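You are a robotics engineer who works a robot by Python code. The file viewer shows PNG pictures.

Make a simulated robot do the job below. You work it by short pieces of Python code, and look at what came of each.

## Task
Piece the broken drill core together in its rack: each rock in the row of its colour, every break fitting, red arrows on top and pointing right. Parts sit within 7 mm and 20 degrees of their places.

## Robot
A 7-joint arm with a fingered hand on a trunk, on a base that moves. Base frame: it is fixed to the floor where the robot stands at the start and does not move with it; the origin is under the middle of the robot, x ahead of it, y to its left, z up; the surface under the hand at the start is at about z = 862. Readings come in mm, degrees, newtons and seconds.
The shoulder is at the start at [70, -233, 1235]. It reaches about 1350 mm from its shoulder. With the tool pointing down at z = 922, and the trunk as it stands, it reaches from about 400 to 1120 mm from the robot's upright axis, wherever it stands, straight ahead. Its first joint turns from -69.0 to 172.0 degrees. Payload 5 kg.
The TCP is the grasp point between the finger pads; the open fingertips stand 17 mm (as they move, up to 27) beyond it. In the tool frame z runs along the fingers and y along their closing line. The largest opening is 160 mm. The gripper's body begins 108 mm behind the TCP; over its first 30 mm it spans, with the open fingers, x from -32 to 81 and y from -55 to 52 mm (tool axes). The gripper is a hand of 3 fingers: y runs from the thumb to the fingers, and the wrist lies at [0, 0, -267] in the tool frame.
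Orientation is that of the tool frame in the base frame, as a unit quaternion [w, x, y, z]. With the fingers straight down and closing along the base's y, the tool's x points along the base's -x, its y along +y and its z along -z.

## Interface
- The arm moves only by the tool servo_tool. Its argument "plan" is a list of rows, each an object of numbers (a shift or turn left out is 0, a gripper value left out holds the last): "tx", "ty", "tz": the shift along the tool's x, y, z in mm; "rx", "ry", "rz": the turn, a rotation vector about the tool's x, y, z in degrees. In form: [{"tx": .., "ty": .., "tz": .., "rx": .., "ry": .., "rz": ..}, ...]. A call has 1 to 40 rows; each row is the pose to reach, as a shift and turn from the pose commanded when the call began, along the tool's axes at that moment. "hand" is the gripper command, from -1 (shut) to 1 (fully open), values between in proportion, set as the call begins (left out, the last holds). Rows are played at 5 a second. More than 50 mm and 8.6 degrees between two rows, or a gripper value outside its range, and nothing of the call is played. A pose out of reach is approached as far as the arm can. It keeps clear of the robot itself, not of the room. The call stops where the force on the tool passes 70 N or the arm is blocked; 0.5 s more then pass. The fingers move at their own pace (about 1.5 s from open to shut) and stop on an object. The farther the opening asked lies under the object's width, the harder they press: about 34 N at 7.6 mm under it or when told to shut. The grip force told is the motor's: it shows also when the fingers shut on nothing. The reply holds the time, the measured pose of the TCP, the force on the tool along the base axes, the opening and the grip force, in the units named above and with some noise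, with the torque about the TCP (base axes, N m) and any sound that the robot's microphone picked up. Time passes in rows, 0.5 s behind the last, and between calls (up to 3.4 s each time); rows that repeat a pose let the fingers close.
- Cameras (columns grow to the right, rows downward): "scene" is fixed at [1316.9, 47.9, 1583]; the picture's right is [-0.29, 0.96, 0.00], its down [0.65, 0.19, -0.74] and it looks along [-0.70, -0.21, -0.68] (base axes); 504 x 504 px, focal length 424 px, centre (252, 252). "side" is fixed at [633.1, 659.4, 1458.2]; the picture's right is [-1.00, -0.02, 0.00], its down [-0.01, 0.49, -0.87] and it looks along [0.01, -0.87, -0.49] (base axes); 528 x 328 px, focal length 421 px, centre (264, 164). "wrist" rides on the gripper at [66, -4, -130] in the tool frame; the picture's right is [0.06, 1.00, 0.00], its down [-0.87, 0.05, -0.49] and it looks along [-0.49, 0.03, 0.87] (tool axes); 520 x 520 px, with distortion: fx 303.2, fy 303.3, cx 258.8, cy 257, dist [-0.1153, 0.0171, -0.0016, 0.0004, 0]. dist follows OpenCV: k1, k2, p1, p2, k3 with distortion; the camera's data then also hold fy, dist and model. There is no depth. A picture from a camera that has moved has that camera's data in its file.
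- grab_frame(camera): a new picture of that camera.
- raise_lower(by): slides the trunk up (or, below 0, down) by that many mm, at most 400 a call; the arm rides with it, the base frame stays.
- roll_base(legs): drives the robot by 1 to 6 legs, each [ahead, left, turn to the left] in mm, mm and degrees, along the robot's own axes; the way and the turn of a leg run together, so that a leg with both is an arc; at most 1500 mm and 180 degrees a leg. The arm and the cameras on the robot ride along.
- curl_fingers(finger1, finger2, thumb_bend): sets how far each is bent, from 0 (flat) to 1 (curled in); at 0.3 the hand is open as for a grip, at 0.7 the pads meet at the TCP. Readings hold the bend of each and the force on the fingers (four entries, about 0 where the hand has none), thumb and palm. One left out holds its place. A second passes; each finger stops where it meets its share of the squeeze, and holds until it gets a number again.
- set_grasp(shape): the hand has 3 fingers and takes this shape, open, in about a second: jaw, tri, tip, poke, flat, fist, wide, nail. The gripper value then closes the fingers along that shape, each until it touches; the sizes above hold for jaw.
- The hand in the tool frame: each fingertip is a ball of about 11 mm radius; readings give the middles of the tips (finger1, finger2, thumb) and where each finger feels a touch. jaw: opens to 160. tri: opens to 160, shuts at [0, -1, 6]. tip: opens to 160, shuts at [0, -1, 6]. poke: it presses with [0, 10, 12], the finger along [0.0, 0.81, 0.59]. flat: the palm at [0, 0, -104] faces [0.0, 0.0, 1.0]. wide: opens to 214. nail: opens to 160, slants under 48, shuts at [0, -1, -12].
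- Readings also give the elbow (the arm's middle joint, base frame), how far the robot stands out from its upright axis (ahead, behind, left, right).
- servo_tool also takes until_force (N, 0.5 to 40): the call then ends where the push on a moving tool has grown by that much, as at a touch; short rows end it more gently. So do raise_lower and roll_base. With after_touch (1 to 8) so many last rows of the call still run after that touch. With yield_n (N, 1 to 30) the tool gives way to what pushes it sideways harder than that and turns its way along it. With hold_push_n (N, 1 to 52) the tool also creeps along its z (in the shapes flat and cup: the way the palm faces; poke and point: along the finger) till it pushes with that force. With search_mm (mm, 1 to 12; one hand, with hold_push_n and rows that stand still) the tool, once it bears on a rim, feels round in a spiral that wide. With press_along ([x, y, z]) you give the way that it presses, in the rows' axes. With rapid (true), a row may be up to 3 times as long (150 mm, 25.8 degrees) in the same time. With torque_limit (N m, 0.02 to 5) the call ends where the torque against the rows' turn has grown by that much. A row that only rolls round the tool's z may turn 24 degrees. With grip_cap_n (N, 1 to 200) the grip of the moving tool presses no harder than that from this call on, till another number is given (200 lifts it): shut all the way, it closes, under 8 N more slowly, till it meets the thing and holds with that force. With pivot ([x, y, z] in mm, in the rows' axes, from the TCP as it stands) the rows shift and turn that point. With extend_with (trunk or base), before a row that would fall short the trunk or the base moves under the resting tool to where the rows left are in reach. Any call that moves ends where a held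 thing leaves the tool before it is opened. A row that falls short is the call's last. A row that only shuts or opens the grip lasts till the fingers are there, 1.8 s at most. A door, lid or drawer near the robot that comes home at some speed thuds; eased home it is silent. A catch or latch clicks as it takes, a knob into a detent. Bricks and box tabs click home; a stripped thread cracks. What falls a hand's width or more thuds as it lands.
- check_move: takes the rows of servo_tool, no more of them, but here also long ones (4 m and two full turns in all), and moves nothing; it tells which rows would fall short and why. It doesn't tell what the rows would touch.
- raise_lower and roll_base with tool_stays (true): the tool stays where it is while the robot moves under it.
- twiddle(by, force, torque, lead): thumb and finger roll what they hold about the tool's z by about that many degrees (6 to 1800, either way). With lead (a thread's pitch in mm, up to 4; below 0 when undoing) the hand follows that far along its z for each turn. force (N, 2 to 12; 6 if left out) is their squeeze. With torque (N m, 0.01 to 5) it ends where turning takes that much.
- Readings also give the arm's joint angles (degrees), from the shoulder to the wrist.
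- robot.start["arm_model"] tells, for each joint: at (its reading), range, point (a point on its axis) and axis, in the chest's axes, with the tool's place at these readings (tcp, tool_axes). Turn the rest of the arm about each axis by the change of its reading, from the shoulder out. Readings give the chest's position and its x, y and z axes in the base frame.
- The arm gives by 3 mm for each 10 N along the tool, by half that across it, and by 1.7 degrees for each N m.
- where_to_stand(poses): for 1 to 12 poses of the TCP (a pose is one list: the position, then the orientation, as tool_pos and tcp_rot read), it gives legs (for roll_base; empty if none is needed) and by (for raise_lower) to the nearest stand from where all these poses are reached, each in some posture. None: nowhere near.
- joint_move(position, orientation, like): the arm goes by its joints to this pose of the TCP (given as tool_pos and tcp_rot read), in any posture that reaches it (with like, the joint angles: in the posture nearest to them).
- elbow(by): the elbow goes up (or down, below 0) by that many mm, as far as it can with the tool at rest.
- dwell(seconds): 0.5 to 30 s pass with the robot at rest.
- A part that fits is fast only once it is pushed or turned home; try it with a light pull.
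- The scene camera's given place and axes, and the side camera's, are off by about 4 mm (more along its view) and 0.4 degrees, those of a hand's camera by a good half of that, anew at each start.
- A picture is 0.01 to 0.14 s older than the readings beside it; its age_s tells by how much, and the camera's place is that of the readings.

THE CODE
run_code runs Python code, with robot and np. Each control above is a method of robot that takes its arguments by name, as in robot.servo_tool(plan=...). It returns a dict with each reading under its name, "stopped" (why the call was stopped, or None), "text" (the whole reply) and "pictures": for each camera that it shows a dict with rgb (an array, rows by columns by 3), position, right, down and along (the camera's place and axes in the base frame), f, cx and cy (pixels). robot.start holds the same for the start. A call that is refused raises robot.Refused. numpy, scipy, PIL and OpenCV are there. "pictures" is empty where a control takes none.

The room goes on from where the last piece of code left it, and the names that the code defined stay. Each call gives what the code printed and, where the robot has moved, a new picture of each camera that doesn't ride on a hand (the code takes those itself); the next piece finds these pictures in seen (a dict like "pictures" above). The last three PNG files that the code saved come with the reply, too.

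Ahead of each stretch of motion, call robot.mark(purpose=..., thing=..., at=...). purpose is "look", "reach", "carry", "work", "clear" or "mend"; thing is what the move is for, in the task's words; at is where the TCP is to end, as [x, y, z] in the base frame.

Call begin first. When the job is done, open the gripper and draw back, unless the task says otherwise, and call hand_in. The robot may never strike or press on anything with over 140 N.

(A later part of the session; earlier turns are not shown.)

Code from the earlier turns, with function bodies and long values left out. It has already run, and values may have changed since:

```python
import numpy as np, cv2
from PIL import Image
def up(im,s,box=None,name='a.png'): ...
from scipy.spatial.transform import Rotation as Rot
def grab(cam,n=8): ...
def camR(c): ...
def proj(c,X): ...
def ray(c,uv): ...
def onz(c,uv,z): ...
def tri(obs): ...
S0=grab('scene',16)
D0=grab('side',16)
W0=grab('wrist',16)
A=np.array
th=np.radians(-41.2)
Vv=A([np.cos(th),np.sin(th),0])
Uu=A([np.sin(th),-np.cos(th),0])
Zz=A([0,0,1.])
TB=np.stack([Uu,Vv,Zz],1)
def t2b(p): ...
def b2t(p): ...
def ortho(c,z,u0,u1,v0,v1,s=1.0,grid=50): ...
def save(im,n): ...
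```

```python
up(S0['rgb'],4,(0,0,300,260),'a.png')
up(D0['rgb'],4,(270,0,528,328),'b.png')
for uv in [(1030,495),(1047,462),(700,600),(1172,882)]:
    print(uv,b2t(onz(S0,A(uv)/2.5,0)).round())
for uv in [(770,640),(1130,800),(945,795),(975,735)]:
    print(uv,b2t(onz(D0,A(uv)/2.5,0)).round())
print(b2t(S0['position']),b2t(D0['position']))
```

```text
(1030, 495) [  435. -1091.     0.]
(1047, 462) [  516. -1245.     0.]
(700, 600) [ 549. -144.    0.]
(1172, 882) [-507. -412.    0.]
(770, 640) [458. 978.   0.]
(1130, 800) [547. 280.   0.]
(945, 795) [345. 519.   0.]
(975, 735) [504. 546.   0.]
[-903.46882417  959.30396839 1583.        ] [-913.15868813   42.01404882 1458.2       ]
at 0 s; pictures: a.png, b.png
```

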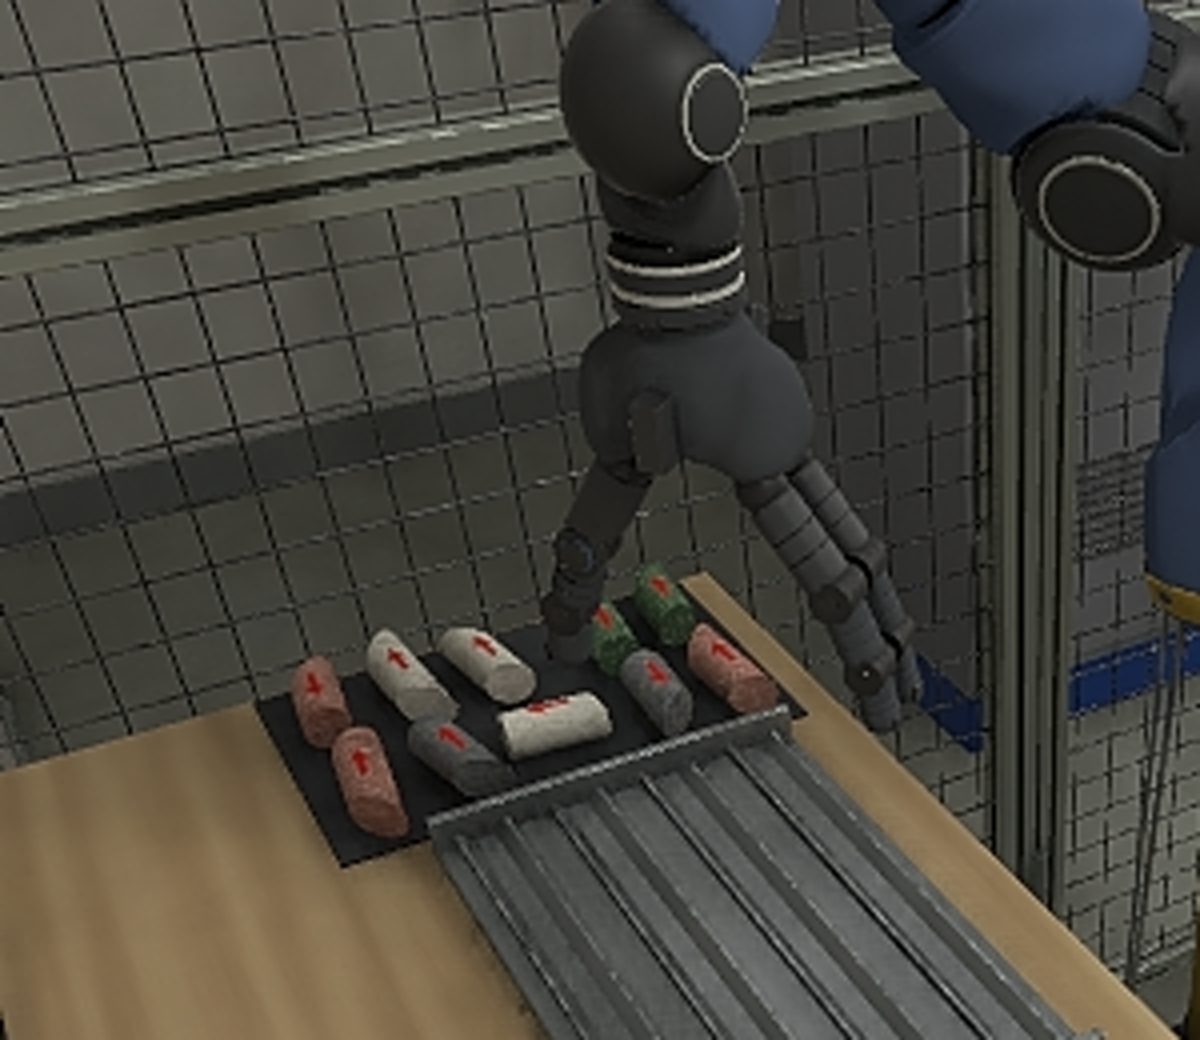

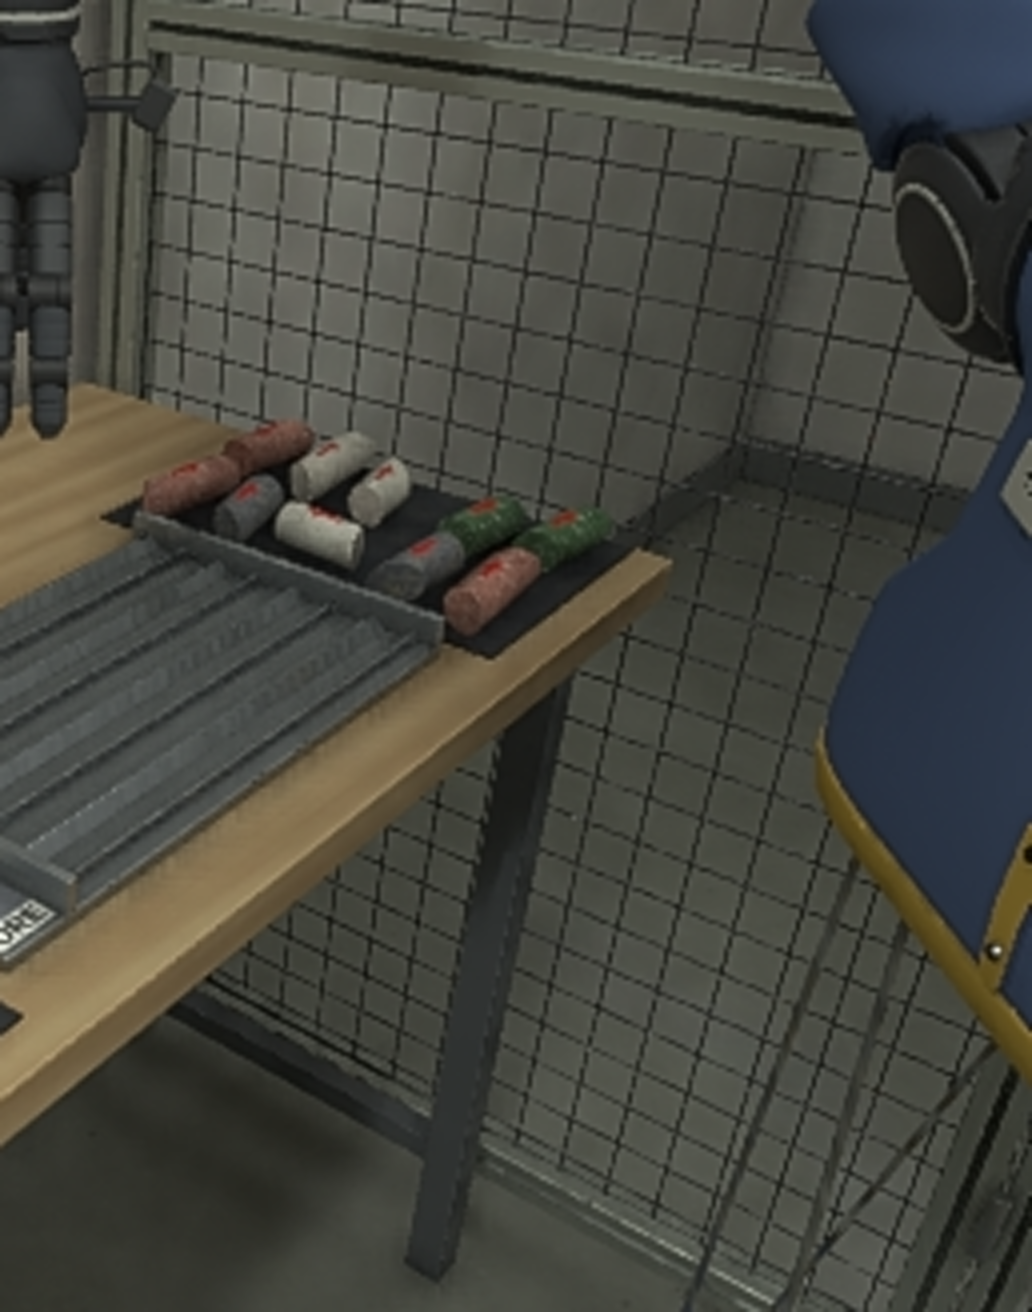

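```python
def plane(c,p,q):
    n=np.cross(ray(c,A(p,float)),ray(c,A(q,float))); n/=np.linalg.norm(n); return n,n@c['position']
n1,d1=plane(S0,(0,243/4),(555/4,143/4)); n2,d2=plane(D0,(270+170/4,33/4),(270+850/4,124/4))
for v in [300,500,700,900]:
    X=np.linalg.solve(np.stack([n1,n2,Vv]),[d1,d2,v]); print(b2t(X).round())
AM=robot.start['arm_model']
q0=A(AM['at']); PT=A(AM['point']); AX=A(AM['axis']); AX/=np.linalg.norm(AX,axis=1,keepdims=True); RNG=A(AM['range'])
def fk(q,chest=(4.6,-4.4,1234.2),CA=np.array(robot.start['chest axes'])):
    R=np.eye(3); t=np.zeros(3); pts=[]; axs=[]
    for i in range(7):
        pts.append(R@PT[i]+t); axs.append(R@AX[i])
        Ri=Rot.from_rotvec(AX[i]*np.radians(q[i]-q0[i])).as_matrix()
        t=R@(PT[i]-Ri@PT[i])+t; R=R@Ri
    C=CA.T
    return C@(R@A(AM['tcp'])+t)+chest, C@R@A(AM['tool_axes']).T, A(pts)@C.T+chest, A(axs)@C.T
p,R,pts,axs=fk(q0); print(p,R.round(3)); print(pts.round()); print(b2t(pts).round())
def q2R(q): return Rot.from_quat([q[1],q[2],q[3],q[0]]).as_matrix()
def R2q(R):
    q=Rot.from_matrix(R).as_quat(); return [q[3],q[0],q[1],q[2]]
def Rtool(yaw):  # tool x along table direction yaw (deg, 0=+u), z down
    x=t2b([np.cos(np.radians(yaw)),np.sin(np.radians(yaw)),0]); z=A([0,0,-1.]); return np.stack([x,np.cross(z,x),z],1)
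def rowof(p0,R0,p,R):
    d=R0.T@(A(p,float)-p0); r=Rot.from_matrix(R0.T@R).as_rotvec(degrees=True)
    return dict(tx=float(d[0]),ty=float(d[1]),tz=float(d[2]),rx=float(r[0]),ry=float(r[1]),rz=float(r[2]))
p0=A(robot.start['tool_pos']); R0=q2R(robot.start['tcp_rot'])
for tgt in [(-460,525,875),(-570,820,875),(200,520,875),(320,520,875),(320,815,875)]:
    r=robot.check_move(plan=[rowof(p0,R0,t2b(tgt),Rtool(0))]); print(tgt,r)
```

```text
[ 445.  300. 1198.]
[ 433.  500. 1200.]
[ 420.  700. 1202.]
[ 408.  900. 1203.]
[ 618.07328 -305.17118 1128.8708 ] [[-1.    -0.     0.003]
 [-0.     1.    -0.004]
 [-0.003 -0.003 -1.   ]]
[[  71. -145. 1235.]
 [  71. -232. 1235.]
 [ 125. -335. 1357.]
 [ 287. -559. 1639.]
 [ 567. -285. 1473.]
 [ 617. -304. 1396.]
 [ 618. -304. 1341.]]
[[  62.  148. 1235.]
 [ 128.  206. 1235.]
 [ 170.  315. 1357.]
 [ 232.  584. 1639.]
 [-159.  614. 1473.]
 [-178.  665. 1396.]
 [-178.  665. 1341.]]
(-460, 525, 875) {'stopped': None, 'text': 'would fall short: row 1 (row 1: joint 1, 2 at its end (1 is at the shoulder); short by 154.0 mm and 18.0 degrees; another posture of the arm reaches the last pose; with extend_with the robot looks for a place from which the rows are in reach)\nfingertips at the last pose, as now bent (base frame): [[618.0, 50.0, 868.0], [637.0, 72.0, 868.0], [765.0, -59.0, 870.0]]', 'would fall short': 'row 1 (row 1: joint 1, 2 at its end (1 is at the shoulder); short by 154.0 mm and 18.0 degrees; another posture of the arm reaches the last pose; with extend_with the robot looks for a place from which the rows are in reach)', 'fingertips at the last pose, as now bent (base frame)': [[618.0, 50.0, 868.0], [637.0, 72.0, 868.0], [765.0, -59.0, 870.0]], 'pictures': {}}
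(-570, 820, 875) {'stopped': None, 'text': 'would fall short: row 1 (row 1: joint 1, 2 at its end (1 is at the shoulder); short by 230.0 mm and 23.0 degrees; another posture of the arm reaches the last pose; with extend_with the robot looks for a place from which the rows are in reach)\nfingertips at the last pose, as now bent (base frame): [[912.0, -61.0, 868.0], [932.0, -39.0, 868.0], [1059.0, -170.0, 870.0]]', 'would fall short': 'row 1 (row 1: joint 1, 2 at its end (1 is at the shoulder); short by 230.0 mm and 23.0 degrees; another posture of the arm reaches the last pose; with extend_with the robot looks for a place from which the rows are in reach)', 'fingertips at the last pose, as now bent (base frame)': [[912.0, -61.0, 868.0], [932.0, -39.0, 868.0], [1059.0, -170.0, 870.0]], 'pictures': {}}
(200, 520, 875) {'stopped': None, 'text': 'would fall short: row 1 (row 1: joint 4 at its end (1 is at the shoulder); short by 238.0 mm and 25.0 degrees; the last pose is in reach with the trunk moved by 200.0 mm; with extend_with the robot looks for a place from which the rows are in reach)\nfingertips at the last pose, as now bent (base frame): [[180.0, -445.0, 869.0], [200.0, -422.0, 869.0], [327.0, -553.0, 871.0]]', 'would fall short': 'row 1 (row 1: joint 4 at its end (1 is at the shoulder); short by 238.0 mm and 25.0 degrees; the last pose is in reach with the trunk moved by 200.0 mm; with extend_with the robot looks for a place from which the rows are in reach)', 'fingertips at the last pose, as now bent (base frame)': [[180.0, -445.0, 869.0], [200.0, -422.0, 869.0], [327.0, -553.0, 871.0]], 'pictures': {}}
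(320, 520, 875) {'stopped': None, 'text': 'would fall short: row 1 (row 1: joint 2, 4 at its end (1 is at the shoulder); short by 312.0 mm and 26.0 degrees; the last pose is in reach with the trunk moved by 100.0 mm; with extend_with the robot looks for a place from which the rows are in reach)\nfingertips at the last pose, as now bent (base frame): [[102.0, -535.0, 869.0], [121.0, -513.0, 869.0], [249.0, -644.0, 871.0]]', 'would fall short': 'row 1 (row 1: joint 2, 4 at its end (1 is at the shoulder); short by 312.0 mm and 26.0 degrees; the last pose is in reach with the trunk moved by 100.0 mm; with extend_with the robot looks for a place from which the rows are in reach)', 'fingertips at the last pose, as now bent (base frame)': [[102.0, -535.0, 869.0], [121.0, -513.0, 869.0], [249.0, -644.0, 871.0]], 'pictures': {}}
(320, 815, 875) {'stopped': None, 'text': 'every row is in reach\nfingertips at the last pose, as now bent (base frame): [[324.0, -729.0, 869.0], [344.0, -706.0, 869.0], [471.0, -837.0, 871.0]]', 'every row is in reach': '', 'fingertips at the last pose, as now bent (base frame)': [[324.0, -729.0, 869.0], [344.0, -706.0, 869.0], [471.0, -837.0, 871.0]], 'pictures': {}}
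at 0 s; pictures: scene, side
```

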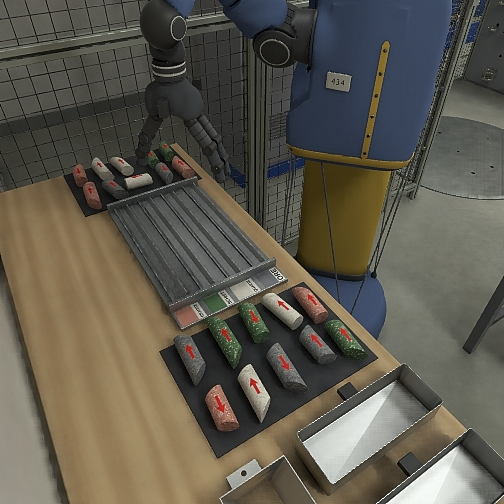

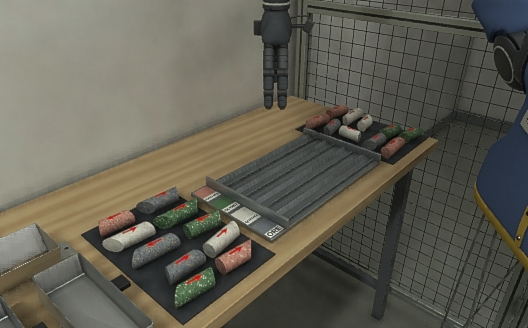

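```python
from scipy.optimize import least_squares
def rodr(a,t):
    K=np.array([[0,-a[2],a[1]],[a[2],0,-a[0]],[-a[1],a[0],0]]); return np.eye(3)+np.sin(t)*K+(1-np.cos(t))*K@K
TCP0=A(AM['tcp']); TA0=A(AM['tool_axes']).T
def fkc(q):
    R=np.eye(3); t=np.zeros(3); pts=np.zeros((7,3)); axs=np.zeros((7,3))
    for i in range(7):
        pts[i]=R@PT[i]+t; axs[i]=R@AX[i]
        Ri=rodr(AX[i],np.radians(q[i]-q0[i])); t=R@(PT[i]-Ri@PT[i])+t; R=R@Ri
    return R@TCP0+t,R@TA0,pts,axs
def logR(R):
    w=np.array([R[2,1]-R[1,2],R[0,2]-R[2,0],R[1,0]-R[0,1]])/2; s=np.linalg.norm(w); c=(np.trace(R)-1)/2
    if s<1e-6: return w if c>0 else Rot.from_matrix(R).as_rotvec()
    return w/s*np.arctan2(s,c)
def jac(q):
    p,R,pts,axs=fkc(q); J=np.vstack([np.cross(axs,p-pts).T/1000,axs.T]); return p,R,pts,J
def ik(q,pc,Rc,it=40):
    q=A(q,float).copy()
    for k in range(it):
        p,R,pts,J=jac(q); e=np.r_[(pc-p)/1000,logR(Rc@R.T)]
        if np.abs(e).max()<2e-5: return q,True
        dq=J.T@np.linalg.solve(J@J.T+1e-5*np.eye(6),e); m=np.abs(dq).max()
        q+=np.degrees(dq*min(1,0.4/m))
    return q,False
def chestT(u,v,hd,z):  # hd heading in base frame deg
    C=rodr(Zz,np.radians(hd)); return t2b([u,v,0])+C@A([4.6,-4.4,0])+A([0,0,z]),C
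def selfmotion(pc,Rc,seeds=6):
    out=[]
    rs=np.random.RandomState(0)
    for s in range(seeds):
        q,ok=ik(rs.uniform(RNG[:,0],RNG[:,1]) if s else q0,pc,Rc,80)
        if not ok: continue
        qq=(q-RNG.mean(1)+180)%360-180+RNG.mean(1)
        if out and np.min(np.abs((A(out)-qq+180)%360-180).max(1))<10: continue
        n0=None
        for k in range(140):
            J=jac(q)[3]; n=np.linalg.svd(J)[2][-1]
            if n0 is not None and n@n0<0: n=-n
            n0=n; q,ok=ik(q+n*8,pc,Rc)
            if not ok: break
            out.append((q-RNG.mean(1)+180)%360-180+RNG.mean(1))
    return A(out)
def show(stand,tg,yaw=0):
    c,C=chestT(*stand); Q=selfmotion(C.T@(t2b(tg)-c),C.T@Rtool(yaw),10)
    if len(Q)==0: print(tg,'none'); return
    m=np.minimum(Q-RNG[:,0],RNG[:,1]-Q)[:,:6].min(1); Qf=Q[m>0]; print(stand,tg,len(Qf))
    for q in Qf[::max(1,len(Qf)//7)]: print('   ',q.round(),b2t(C@fkc(q)[2][3]+c).round())
for tg in [(-460,525,875),(-570,820,875),(-90,650,875),(200,520,875),(320,520,875),(320,815,875)]: show((0,0,0,1434),tg)
```

```text
(0, 0, 0, 1434) (-460, 525, 875) 12
    [ 107.    4. -144.  102.  -36.    7.   44.] [-217.  629. 1572.]
    [ 105.    7. -140.  102.  -41.    6.   42.] [-200.  648. 1552.]
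    [ 102.   10. -135.  101.  -45.    4.   40.] [-184.  665. 1530.]
    [ 100.   12. -131.  101.  -50.    3.   37.] [-168.  680. 1505.]
    [  97.   14. -126.  100.  -55.    1.   35.] [-153.  692. 1480.]
    [  94.   16. -121.  100.  -59.   -1.   34.] [-139.  701. 1453.]
    [  90.   18. -116.   99.  -64.   -3.   32.] [-126.  708. 1425.]
    [  87.   19. -111.   99.  -68.   -6.   30.] [-114.  713. 1397.]
    [  84.   20. -106.   98.  -72.   -8.   29.] [-103.  715. 1369.]
    [  80.   21. -101.   98.  -76.  -11.   27.] [ -94.  714. 1340.]
    [ 77.  22. -96.  97. -80. -13.  26.] [ -86.  712. 1311.]
    [ 107.    4. -145.  102.  -34.    8.   45.] [-221.  624. 1577.]
(0, 0, 0, 1434) (-570, 820, 875) 63
    [  55.   -5.   12.   37.  -83. -102.  -59.] [-221.  540. 1147.]
    [  87.    9. -120.   47.  -65.   18.   -6.] [-200.  661. 1390.]
    [ 90. -22. 129.  50.  58.  24.  97.] [-362.  482. 1414.]
    [  46.   -4.  -15.   56.   37. -104. -161.] [-190.  496. 1073.]
    [  44.   -6.   -0.   59.  -18. -104. -117.] [-190.  480. 1061.]
    [  51.   -7.   13.   45.  -70. -105.  -72.] [-218.  514. 1116.]
    [  83.   10. -106.   43.  -73.    8.  -13.] [-191.  663. 1355.]
(0, 0, 0, 1434) (-90, 650, 875) 34
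    [-64. 142.  16. 124. -30.  -8.  18.] [ 105.  743. 1603.]
    [ 58.  63. -78. 121. -83. -20.   7.] [ 326.  714. 1293.]
    [  77.   63. -102.  122.  -72.  -17.    8.] [ 306.  735. 1365.]
    [  94.   59. -125.  122.  -61.  -14.   10.] [ 269.  751. 1441.]
    [106. -17. 143. 123.  41. -10.  38.] [-332.  507. 1556.]
    [ 66.  63. -89. 121. -78. -19.   7.] [ 319.  724. 1325.]
    [  85.   62. -112.  122.  -68.  -16.    9.] [ 293.  743. 1397.]
    [ 101.   56. -135.  123.  -55.  -13.   11.] [ 244.  755. 1478.]
    [104. -20. 140. 123.  45. -11.  38.] [-346.  492. 1538.]
(0, 0, 0, 1434) (200, 520, 875) 67
    [-20. 104. -35. 141. -38. -28. -14.] [ 497.  620. 1535.]
    [-59. 137. -29. 141.   8. -28. -13.] [ 190.  737. 1613.]
    [  75.   98. -116.  141.  -59.  -29.  -15.] [ 582.  540. 1434.]
    [ 21.  98. -69. 141. -50. -29. -15.] [ 552.  574. 1480.]
    [-32. 109. -29. 141. -31. -28. -14.] [ 455.  647. 1564.]
    [-66. 145. -33. 141.  20. -28. -12.] [ 102.  746. 1595.]
    [103.  21. 140. 141.  40. -28. -11.] [ -34.  737. 1528.]
    [-61.  72.  30. 140. -76. -29. -15.] [ 613.  473. 1333.]
(0, 0, 0, 1434) (320, 520, 875) 94
    [ 11. 111. -78. 137. -25. -22. -34.] [ 549.  542. 1600.]
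    [  92.  120. -126.  136.  -65.  -25.  -38.] [ 672.  348. 1407.]
    [-13. 114. -63. 137. -13. -22. -33.] [ 486.  597. 1626.]
    [  69.  113. -115.  136.  -50.  -24.  -37.] [ 648.  415. 1492.]
    [-36. 121. -52. 137.   2. -22. -31.] [ 391.  661. 1637.]
    [117.  45. 133. 137.  28. -22. -28.] [ 214.  741. 1590.]
    [ 92.  27. 127. 136.  61. -24. -25.] [  22.  759. 1430.]
    [157.  64. 123. 137.  -7. -22. -32.] [ 448.  625. 1634.]
(0, 0, 0, 1434) (320, 815, 875) 99
    [ -9. 105. -38. 106. -41.   3. -36.] [ 508.  604. 1555.]
    [ 134.  108. -145.  102.  -80.  -14.  -50.] [ 593.  499. 1312.]
    [ 49.  98. -82. 104. -57.  -3. -42.] [ 567.  557. 1467.]
    [-33. 118. -32. 107. -20.   7. -27.] [ 406.  658. 1625.]
    [ 92.  20. 118. 104.  62.  -5.   9.] [ -47.  741. 1439.]
    [162.  71. 146. 106. -35.   5. -33.] [ 483.  620. 1579.]
    [109.  30. 131. 106.  38.   4.  -0.] [  59.  749. 1567.]
    [-43.  71.  34. 102. -82. -15. -50.] [ 592.  494. 1298.]
at 0 s; pictures: none, as the robot has not moved
```

```python
import time
def margin(q): return np.minimum(q-RNG[:,0],RNG[:,1]-q)[:6].min()
def bestq(q,pc,Rc,n=25):
    q,ok=ik(q,pc,Rc,80)
    if not ok: return q,-99
    best=(margin(q),q)
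    for sg in (1,-1):
        qq=q.copy(); n0=None
        for k in range(n):
            nn=np.linalg.svd(jac(qq)[3])[2][-1]
            nn=nn*sg*np.sign(nn[2]) if n0 is None else nn*np.sign(nn@n0)
            n0=nn; qq,ok=ik(qq+nn*6,pc,Rc)
            if not ok: break
            m=margin(qq)
            if m>best[0]: best=(m,qq.copy())
            elif m<best[0]-5: break
    return best[1],best[0]
TG=[(-460,525,875),(-570,525,875),(-570,820,875),(-570,820,1000),(-260,545,880),(-260,545,1000),(-260,760,880),(80,545,880),(80,760,880),(200,520,875),(320,520,875),(320,815,875),(320,815,1000)]
def evalstand(st,seed,verbose=False):
    c,C=chestT(*st); ms=[];eu=[]
    for tg in TG:
        q,m=bestq(seed,C.T@(t2b(tg)-c),C.T@Rtool(0)); e=b2t(C@fkc(q)[2][3]+c); ms.append(m); eu.append(e[0])
        if verbose: print('  ',tg,q.round(),round(m),e.round())
    return round(min(ms)),round(max(eu)),A(ms).round().astype(int)
t=time.time()
F2=A([90,35,-115,90,-60,0,0.])
for z in (1234,1380,1520):
    for st in [(-300,0,-41),(-400,0,-41),(-480,0,-41),(-400,80,-41),(-400,-80,-41),(-400,0,-60),(-350,-60,-20)]:
        print(st,z,evalstand(st+(z,),F2))
print(time.time()-t)
```

```text
(-300, 0, -41) 1234 (-2, 491, array([24, 16, 12, 12, 14, 14, 22, 13, 17,  6, -2, 14,  7]))
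(-400, 0, -41) 1234 (-1, 393, array([18, 24, 20, 21, 11, 10, 22,  7, 15, -1, -1, 11,  5]))
(-480, 0, -41) 1234 (-5, 314, array([13, 20, 23, 22, 10,  9, 19,  3, 13, -5,  3, 11,  5]))
(-400, 80, -41) 1234 (0, 382, array([10, 19, 23, 23,  1,  0, 21,  3, 12, 14, 27, 10,  3]))
(-400, -80, -41) 1234 (4, 380, array([25, 25, 16, 16, 21, 20, 20, 11, 15,  6,  4, 12,  5]))
(-400, 0, -60) 1234 (-1, 377, array([18,  9, -1, -1, 21, 20, 24, 18, 19, 15, 13, 14, 11]))
(-350, -60, -20) 1234 (-6, 363, array([17, 24, 20, 18,  9,  8, 17, 15,  4, 21, 27,  3, -6]))
(-300, 0, -41) 1380 (12, 488, array([22, 15, 12, 12, 20, 15, 24, 18, 21, 17, 14, 21, 14]))
(-400, 0, -41) 1380 (11, 392, array([24, 21, 20, 21, 17, 11, 23, 17, 20, 15, 13, 19, 13]))
(-480, 0, -41) 1380 (10, 313, array([19, 25, 24, 23, 16, 10, 23, 16, 20, 14, 13, 20, 13]))
(-400, 80, -41) 1380 (2, 393, array([16, 19, 23, 23,  8,  2, 22, 15, 20, 19, 32, 20, 12]))
(-400, -80, -41) 1380 (12, 377, array([24, 23, 16, 17, 22, 21, 23, 19, 20, 18, 17, 20, 12]))
(-400, 0, -60) 1380 (-2, 383, array([17,  8, -2, -1, 25, 21, 24, 22, 23, 20, 21, 20, 15]))
(-350, -60, -20) 1380 (4, 382, array([22, 24, 23, 21, 15,  9, 22, 20, 16, 26, 36, 18,  4]))
(-300, 0, -41) 1520 (9, 477, array([22, 14,  9, 11, 23, 21, 26, 27, 26, 28, 29, 27, 21]))
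(-400, 0, -41) 1520 (18, 383, array([24, 22, 19, 20, 24, 18, 25, 27, 27, 29, 30, 26, 21]))
(-480, 0, -41) 1520 (17, 304, array([23, 24, 24, 25, 25, 17, 26, 28, 27, 30, 31, 27, 20]))
(-400, 80, -41) 1520 (9, 393, array([22, 20, 22, 23, 19,  9, 25, 25, 26, 31, 32, 27, 20]))
(-400, -80, -41) 1520 (13, 364, array([25, 23, 13, 16, 24, 23, 25, 26, 27, 29, 29, 22, 20]))
(-400, 0, -60) 1520 (-5, 374, array([16,  8, -5, -2, 24, 25, 26, 26, 26, 26, 27, 23, 20]))
(-350, -60, -20) 1520 (16, 377, array([24, 25, 25, 23, 25, 16, 27, 30, 28, 35, 45, 30, 18]))
3.3949215412139893
at 0 s; pictures: none, as the robot has not moved
```

```python
def redmask(im):
    f=im.astype(float); return np.clip(((f[...,0]-np.maximum(f[...,1],f[...,2]))/(f[...,0]+15)-0.42)/0.2,0,1)*(f[...,0]>60)
def arrows(c,minpx=4):
    m=redmask(c['rgb']); n,lab=cv2.connectedComponents((m>0.3).astype(np.uint8)); out=[]
    for i in range(1,n):
        y,x=np.nonzero(lab==i)
        if len(x)>=minpx: out.append((np.average(x+.5,weights=m[y,x]),np.average(y+.5,weights=m[y,x]),len(x)))
    return A(out)
aS=arrows(S0); aD=arrows(D0); aW=arrows(W0)
guess={'L1':(-570,818,180),'L2':(-442,812,0),'L3':(-570,744,0),'L4':(-445,735,0),'L5':(-560,672,180),'L6':(-437,660,180),'L7':(-553,590,0),'L8':(-445,592,0),'L9':(-570,530,0),'L10':(-463,530,0),
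'R1':(200,812,0),'R2':(322,812,180),'R3':(195,748,8),'R4':(325,748,4),'R5':(200,670,90),'R6':(308,682,6),'R7':(198,583,180),'R8':(302,585,0),'R9':(200,525,3),'R10':(322,525,0)}
ARW={}
for k,g in guess.items():
    obs=[]
    for c,a in ((S0,aS),(D0,aD),(W0,aW)):
        p=proj(c,t2b([g[0],g[1],888])); d=np.linalg.norm(a[:,:2]-p,axis=1)
        if d.min()<7: obs.append((c,a[d.argmin(),:2]))
    if len(obs)>1:
        X,res=tri(obs); ARW[k]=b2t(X); print(k,b2t(X).round(1),res)
    else: print(k,len(obs))
```

```text
L1 [-569.8  814.8  889.9] [array([-0.1,  0.9]), array([ 0.1, -0.8]), array([ 0.5, -0.7])]
L2 [-438.4  808.8  890. ] [array([-0.5, -1.5]), array([-1.7,  0.2]), array([ 0.4, -1.7])]
L3 [-566.9  742.2  890.4] [array([-0.3, -1.5]), array([-1.9,  0.2]), array([-0.1, -1.4])]
L4 [-440.8  730.9  889.8] [array([-0.3, -1.3]), array([-1.6,  0.3]), array([ 0.1, -1.4])]
L5 [-561.6  670.8  888.2] [array([0.3, 0.6]), array([ 0.4, -0.4])]
L6 [-438.5  660.4  888.4] [array([0.3, 0.5]), array([ 0.4, -0.3]), array([-0.2,  0.3])]
L7 [-547.9  586.5  886.9] [array([-0.1, -0.3]), array([-0.2,  0.2])]
L8 [-437.7  589.7  888.1] [array([-0.2, -1.1]), array([-1. ,  0.7]), array([-0.1, -0.5])]
L9 [-567.2  527.5  886.5] [array([-0.1, -0.2]), array([-0.2,  0.2])]
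L10 [-459.5  527.3  886.3] [array([-0.2, -0.4]), array([-0.3,  0.4])]
R1 1
R2 1
R3 1
R4 1
R5 0
R6 0
R7 1
R8 1
R9 [209.8 525.3 885.9] [array([-0.1, -0.5]), array([-0.2,  0.5])]
R10 1
at 0 s; pictures: none, as the robot has not moved
```

```python
from scipy.ndimage import map_coordinates, gaussian_filter
# piece: [u,v,z,yaw,L,r,a0,b0,a1,b1,roll,pitch]; local x = arrow, y = left of arrow, z = up
def pframe(p):
    R=TB@rodr(Zz,np.radians(p[3]))@rodr(A([0,1.,0]),np.radians(p[11]))@rodr(A([1.,0,0]),np.radians(p[10])); return t2b(p[:3]),R
def cast(p,o,d):
    """entry distance of rays into the piece (inf if none) and label 1 side,2 tail,3 head"""
    c,R=pframe(p); o=(o-c)@R; d=d@R; L,r,a0,b0,a1,b1=p[4:10]
    a=d[...,1]**2+d[...,2]**2; b=o[...,1]*d[...,1]+o[...,2]*d[...,2]; cc=o[...,1]**2+o[...,2]**2-r*r
    D=b*b-a*cc; ok=D>0; s=np.sqrt(np.where(ok,D,0)); t0=(-b-s)/a; t1=(-b+s)/a; lab=np.ones(t0.shape,int)
    for n,l in ((A([-1,a0,b0]),2),(A([1,-a1,-b1]),3)):
        dn=d@n; t=(L/2-o@n)/np.where(np.abs(dn)<1e-9,1e-9,dn)
        e=(dn<0)&(t>t0); t0=np.where(e,t,t0); lab=np.where(e,l,lab); t1=np.where((dn>0)&(t<t1),t,t1)
    ok&=(t0<t1)&(t0>0); return np.where(ok,t0,np.inf),np.where(ok,lab,0)
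NPH=48; PH=(np.arange(NPH)+.5)*2*np.pi/NPH; SS=np.linspace(.04,.96,22)
def contour(p,c):
    cen,R=pframe(p); o=(c['position']-cen)@R; L,r,a0,b0,a1,b1=p[4:10]
    y,z=r*np.cos(PH),r*np.sin(PH); P=[];T=[];V=[];K=[]
    sidevis=(o[1]*y+o[2]*z)>r*r
    for e,(x0,a,b,sg) in enumerate(((-L/2,a0,b0,-1),(L/2,a1,b1,1))):
        P.append(np.stack([x0+a*y+b*z,y,z],1)); T.append(np.stack([-a*z+b*y,-z,y],1)/r)
        fv=sg*(o[0]-x0-a*o[1]-b*o[2])>0; V.append(sidevis|fv); K.append(np.where(sidevis&fv,2,1)+10*e+10)
    rho=np.hypot(o[1],o[2]); al=np.arctan2(o[2],o[1]); be=np.arccos(min(1,r/rho))
    for ph in (al-be,al+be):
        yy,zz=r*np.cos(ph),r*np.sin(ph); xa=-L/2+a0*yy+b0*zz; xb=L/2+a1*yy+b1*zz
        P.append(np.stack([xa+(xb-xa)*SS,SS*0+yy,SS*0+zz],1)); T.append(np.tile([1.,0,0],(len(SS),1))); V.append(SS>-1); K.append(np.zeros(len(SS),int))
    return np.vstack(P)@R.T+cen,np.vstack(T)@R.T,np.concatenate(V),np.concatenate(K)
def visible(c,X,k,scene):
    d=X-c['position']; t=np.linalg.norm(d,axis=1); d=d/t[:,None]; v=np.ones(len(X),bool)
    for kk,p in scene.items():
        if kk!=k and np.linalg.norm(t2b(p[:3])-X.mean(0))<260:
            pp=p.copy(); pp[5]+=1.5; pp[4]+=3; v&=~(cast(pp,c['position'],d)[0]<t-1)
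    uv=proj(c,X); H,W=c['rgb'].shape[:2]; pc=(X-c['position'])@camR(c).T
    v&=(uv[:,0]>4)&(uv[:,0]<W-4)&(uv[:,1]>4)&(uv[:,1]<H-4)&(pc[:,2]>20)&(np.hypot(pc[:,0],pc[:,1])<1.5*pc[:,2])
    if 'mask' in c:
        iu=np.clip(uv.astype(int),0,[W-1,H-1]); v&=~c['mask'][iu[:,1],iu[:,0]]
    return v
def prep(c):
    if 'g' not in c:
        c['g']=[gaussian_filter(np.sqrt(c['f32'][...,i]+8)*16,0.5) for i in range(3)]
def measure(p,c,k,scene,rng):
    prep(c); X,T,V,K=contour(p,c); V=V&visible(c,X,k,scene); idx=np.nonzero(V)[0]
    if len(idx)<6: return None
    uv=proj(c,X[idx]); t=proj(c,X[idx]+0.1*T[idx])-uv; sc=np.linalg.norm(t,axis=1)*10; t/=np.linalg.norm(t,axis=1,keepdims=True); n=np.stack([-t[:,1],t[:,0]],1)
    ds=np.arange(-rng-.75,rng+.76,0.25); prof=0
    for dt in (-1.5,-.75,0,.75,1.5):
        q=uv[:,None]+n[:,None]*ds[None,:,None]+t[:,None]*dt*np.clip(sc,0.4,1.3)[:,None,None]-0.5
        prof=prof+np.stack([map_coordinates(g,[q[...,1],q[...,0]],order=1,mode='nearest') for g in c['g']],-1)/5
    G=np.linalg.norm(prof[:,6:]-prof[:,:-6],axis=-1); dm=ds[3:-3]
    Gw=G*np.exp(-0.5*(dm/(rng*0.8))**2); j=Gw.argmax(1); ar=np.arange(len(idx))
    for it in range(3):
        jm=np.clip(j,1,len(dm)-2); j=jm+np.argmax(np.stack([G[ar,jm-1],G[ar,jm],G[ar,jm+1]]),0)-1
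    jm=np.clip(j,1,len(dm)-2); den=G[ar,jm-1]-2*G[ar,jm]+G[ar,jm+1]; off=np.clip(0.5*(G[ar,jm-1]-G[ar,jm+1])/np.minimum(den,-1e-6),-1,1)
    d=dm[jm]+off*.25; w=np.clip(G[ar,jm]/35,0,1)*(j==jm)*np.sqrt(np.clip(sc*2.5,0.1,1))
    return idx,uv+n*d[:,None],n,w
def resid(p,views,M):
    out=[]
    for c,m in zip(views,M):
        if m is None: continue
        X=contour(p,c)[0][m[0]]; out.append(((proj(c,X)-m[1])*m[2]).sum(1)*m[3]*c.get('w',1))
    return np.concatenate(out) if out else np.zeros(0)
def fit(k,p,views,scene,free=(0,1,3,4,6,7,8,9),rngs=(4,3,2.5,2,1.5,1.5),prior=None,cov=False):
    p=A(p,float).copy(); free=list(free); sig=A([15,15,5,10,20,3,.7,.7,.7,.7,10,3.]); pr=p.copy() if prior is None else prior
    for rg in rngs:
        M=[measure(p,c,k,scene,rg) for c in views]
        def f(x):
            pp=p.copy(); pp[free]=x; return np.r_[resid(pp,views,M),(x-pr[free])/sig[free]*0.5]
        s=least_squares(f,p[free],loss='cauchy',f_scale=max(.35,rg/4),x_scale=sig[free],max_nfev=12); p[free]=s.x
    r=resid(p,views,M)
    if cov: return p,np.sqrt(np.mean(np.minimum(r*r,1))),np.sqrt(np.diag(np.linalg.inv(s.jac.T@s.jac)))*0.6
    return p,np.sqrt(np.mean(np.minimum(r*r,1)))
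def overlay(c,scene,keys=None,s=6,box=None,draw=True,pad=8,label=True):
    keys=keys or list(scene)
    if box is None:
        uv=np.vstack([proj(c,contour(scene[k],c)[0]) for k in keys]); H,W=c['rgb'].shape[:2]
        box=(max(0,int(uv[:,0].min())-pad),max(0,int(uv[:,1].min())-pad),min(W,int(uv[:,0].max())+pad),min(H,int(uv[:,1].max())+pad))
    if s>20: s=s/max(box[2]-box[0],box[3]-box[1])
    im=(255*(c['rgb'][box[1]:box[3],box[0]:box[2]]/255.)**0.75).astype(np.uint8)
    im=cv2.resize(im,None,fx=s,fy=s,interpolation=cv2.INTER_CUBIC)
    for k in keys if draw else []:
        X,T,V,K=contour(scene[k],c); V=V&visible(c,X,k,scene)
        for q in (proj(c,X[V])-box[:2])*s: cv2.circle(im,(int(q[0]),int(q[1])),1,(255,255,0),-1)
        q=(proj(c,t2b(scene[k][:3]))-box[:2])*s
        if label and V.any(): cv2.putText(im,k,(int(q[0]),int(q[1])),0,0.6,(0,255,255),2)
    return im
def handmask(c,thr=26):
    m=(gaussian_filter(c['f32'].max(2),1.5)<thr).astype(np.uint8); m=cv2.morphologyEx(m,cv2.MORPH_OPEN,np.ones((7,7),np.uint8)); return m
m=np.zeros((520,520),np.uint8); cv2.fillPoly(m,[A([(419,215),(432,198),(455,198),(520,230),(520,520),(380,520),(412,350),(402,265),(412,253),(430,252)])],1); W0['mask']=m>0
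m=np.zeros((504,504),np.uint8); cv2.fillPoly(m,[A([(134,130),(152,130),(150,167),(135,167)])],1); S0['mask']=m>0
init={'L1':(-570,815,178,75,-.7,0,0,.4),'L2':(-442,810,-1,88,-.7,.3,0,.6),'L3':(-568,742,-2,88,-.9,0,-.4,0),'L4':(-442,731,-1,95,-.7,.3,.7,.7),'L5':(-562,671,178,88,-.7,0,-.6,-.3),
'L6':(-439,660,175,78,.3,-.5,0,0),'L7':(-550,587,0,75,.3,0,-.7,0),'L8':(-440,590,8,88,0,0,.3,.5),'L9':(-569,528,-1,80,.5,.4,0,.3),'L10':(-461,527,-2,80,0,0,0,.8)}
SC={k:A([g[0],g[1],869.5,g[2],g[3],18.5,*g[4:8],0,0]) for k,g in init.items()}
def pr(k,p,*a): print('%-4s u%7.1f v%6.1f z%6.1f yaw%6.1f L%6.1f r%5.1f tail(%5.2f %5.2f) head(%5.2f %5.2f) roll%5.1f'%(k,*p[:11]),*[np.round(x,2) for x in a])
for rep in range(2):
    for k in init:
        SC[k],e=fit(k,SC[k],[S0,D0,W0],SC,free=(0,1,2,3,4,5,6,7,8,9))
        if rep: pr(k,SC[k],e)
save(overlay(S0,SC,s=1300),'a.png'); save(overlay(D0,SC,s=1300),'b.png'); save(overlay(W0,SC,s=1100),'c.png')
```

```text
L1   u -567.8 v 813.9 z 872.3 yaw 174.5 L  70.5 r 17.8 tail(-0.41  0.05) head( 0.24  0.88) roll  0.0 0.43
L2   u -441.1 v 809.2 z 871.7 yaw  -3.0 L  89.5 r 17.5 tail(-0.85 -0.01) head( 0.30 -0.04) roll  0.0 0.38
L3   u -569.4 v 742.9 z 871.6 yaw  -5.0 L  84.4 r 18.3 tail(-0.81 -0.02) head(-0.43 -0.04) roll  0.0 0.34
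L4   u -443.4 v 732.0 z 872.0 yaw  -2.8 L 100.8 r 18.1 tail(-0.87  0.00) head( 0.79  0.03) roll  0.0 0.39
L5   u -559.8 v 670.4 z 870.7 yaw 174.5 L  90.1 r 17.7 tail(-0.43 -0.00) head(-0.48 -0.38) roll  0.0 0.29
L6   u -438.2 v 660.0 z 870.5 yaw 171.4 L  78.0 r 18.0 tail( 0.39 -0.37) head(-0.02  0.05) roll  0.0 0.39
L7   u -549.7 v 586.5 z 869.8 yaw  -0.3 L  74.8 r 17.8 tail( 0.38 -0.01) head(-0.39 -0.02) roll  0.0 0.19
L8   u -438.4 v 590.2 z 869.4 yaw   8.7 L  94.2 r 17.9 tail( 0.01 -0.01) head( 0.45  0.44) roll  0.0 0.27
L9   u -568.4 v 527.7 z 869.0 yaw  -6.5 L  78.5 r 17.7 tail( 0.86 -0.05) head( 0.32  0.04) roll  0.0 0.23
L10  u -457.6 v 527.3 z 869.2 yaw  -5.6 L  86.7 r 18.0 tail( 0.01 -0.01) head( 0.31  0.22) roll  0.0 0.26
at 0 s; pictures: a.png, b.png, c.png
```

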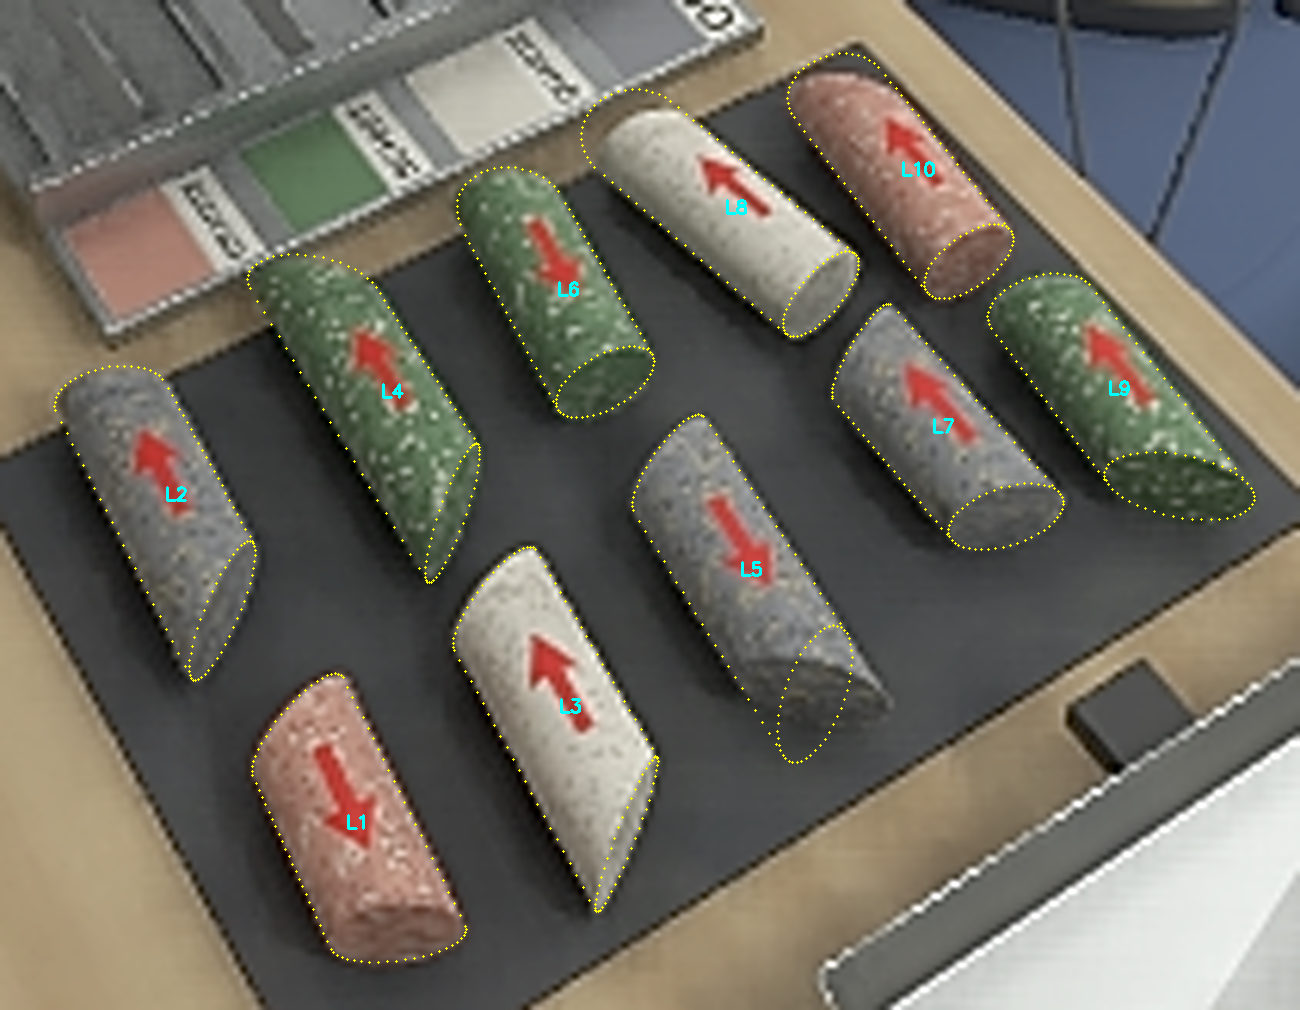

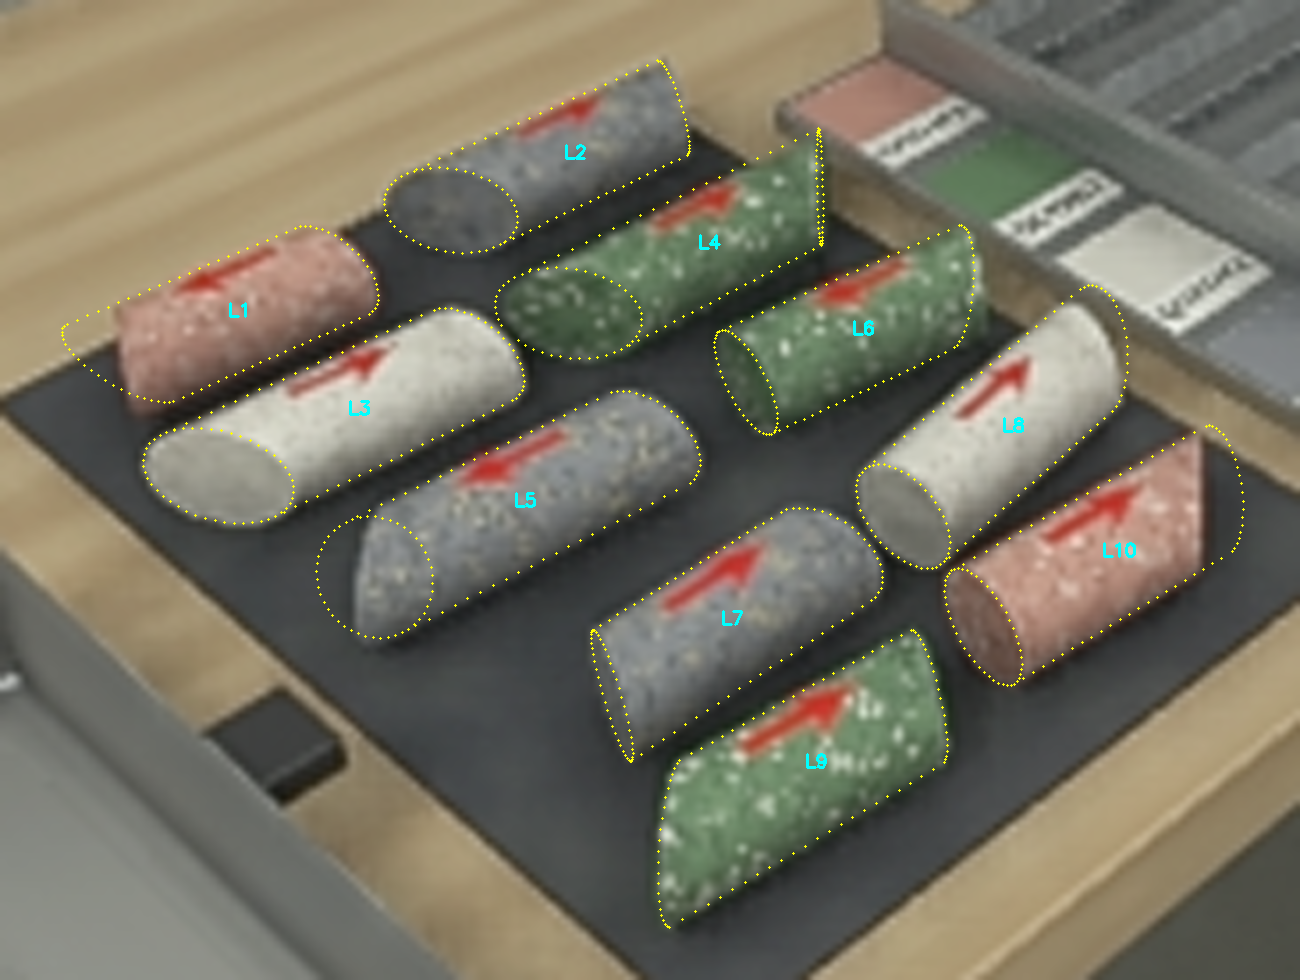

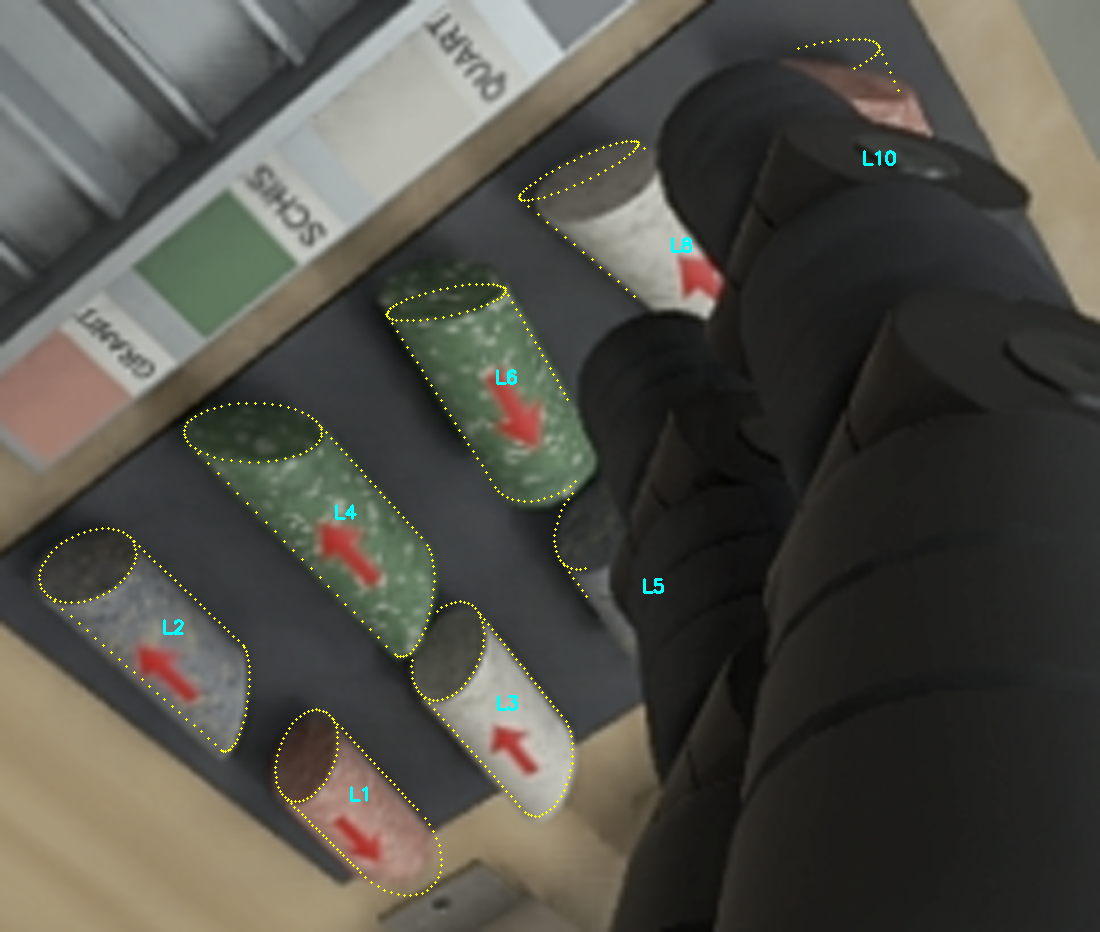

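```python
for k,a0,a1,L in [('L1',-.4,.4,70),('L5',-.4,.84,88),('L6',.4,0,80),('L8',0,.4,84),('L10',0,.84,78)]:
    SC[k][6:10]=[a0,0,a1,0]; SC[k][4]=L
SC['L8'][0]=-443; SC['L10'][0]=-462
for k in init:
    SC[k][7]=SC[k][9]=0
    SC[k],e=fit(k,SC[k],[S0,D0,W0],SC,free=(0,1,2,3,4,5,6,8)); pr(k,SC[k],e)
def score(k,p,views,scene):
    s=0;n=0
    for c in views:
        m=measure(p,c,k,scene,1.5)
        if m is None: continue
        r=((proj(c,contour(p,c)[0][m[0]])-m[1])*m[2]).sum(1); s+=(m[3]*np.exp(-.5*(r/.6)**2)).sum(); n+=len(r)
    return s/max(n,1)
gR={'R1':(203,815,-2),'R2':(322,818,180),'R3':(198,750,8),'R4':(328,750,5),'R5':(205,672,90),'R6':(312,683,8),'R7':(203,585,180),'R8':(305,585,0),'R9':(207,525,3),'R10':(328,527,0)}
for k,g in gR.items(): SC[k]=A([g[0],g[1],869.5,g[2],80,18,0,0,0,0,0,0])
save(overlay(S0,SC,list(gR),s=1300),'a.png'); save(overlay(D0,SC,list(gR),s=1300),'b.png')
save(overlay(S0,SC,list(init),s=1000),'c.png')
```

```text
L1   u -567.7 v 813.9 z 872.3 yaw 174.4 L  68.9 r 17.9 tail(-0.42  0.00) head( 0.38  0.00) roll  0.0 0.45
L2   u -441.4 v 809.2 z 871.8 yaw  -3.1 L  89.0 r 17.6 tail(-0.84  0.00) head( 0.28  0.00) roll  0.0 0.39
L3   u -569.6 v 743.0 z 871.5 yaw  -5.0 L  84.0 r 18.3 tail(-0.80  0.00) head(-0.43  0.00) roll  0.0 0.35
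L4   u -443.3 v 732.0 z 872.1 yaw  -2.8 L 100.9 r 18.0 tail(-0.86  0.00) head( 0.78  0.00) roll  0.0 0.39
L5   u -559.1 v 670.5 z 870.7 yaw 174.1 L  88.9 r 17.7 tail(-0.43  0.00) head( 0.86  0.00) roll  0.0 0.26
L6   u -435.7 v 659.5 z 870.4 yaw 171.1 L  83.1 r 18.0 tail( 0.31  0.00) head( 0.00  0.00) roll  0.0 0.36
L7   u -549.8 v 586.5 z 869.8 yaw  -0.3 L  74.6 r 17.8 tail( 0.38  0.00) head(-0.39  0.00) roll  0.0 0.2
L8   u -441.9 v 589.6 z 869.7 yaw   8.4 L  87.2 r 18.0 tail( 0.01  0.00) head( 0.33  0.00) roll  0.0 0.32
L9   u -568.4 v 527.7 z 869.0 yaw  -6.7 L  79.4 r 17.7 tail( 0.85  0.00) head( 0.33  0.00) roll  0.0 0.24
L10  u -460.4 v 527.6 z 869.2 yaw  -5.6 L  80.9 r 17.9 tail( 0.01  0.00) head( 0.86  0.00) roll  0.0 0.27
at 0 s; pictures: a.png, b.png, c.png
```

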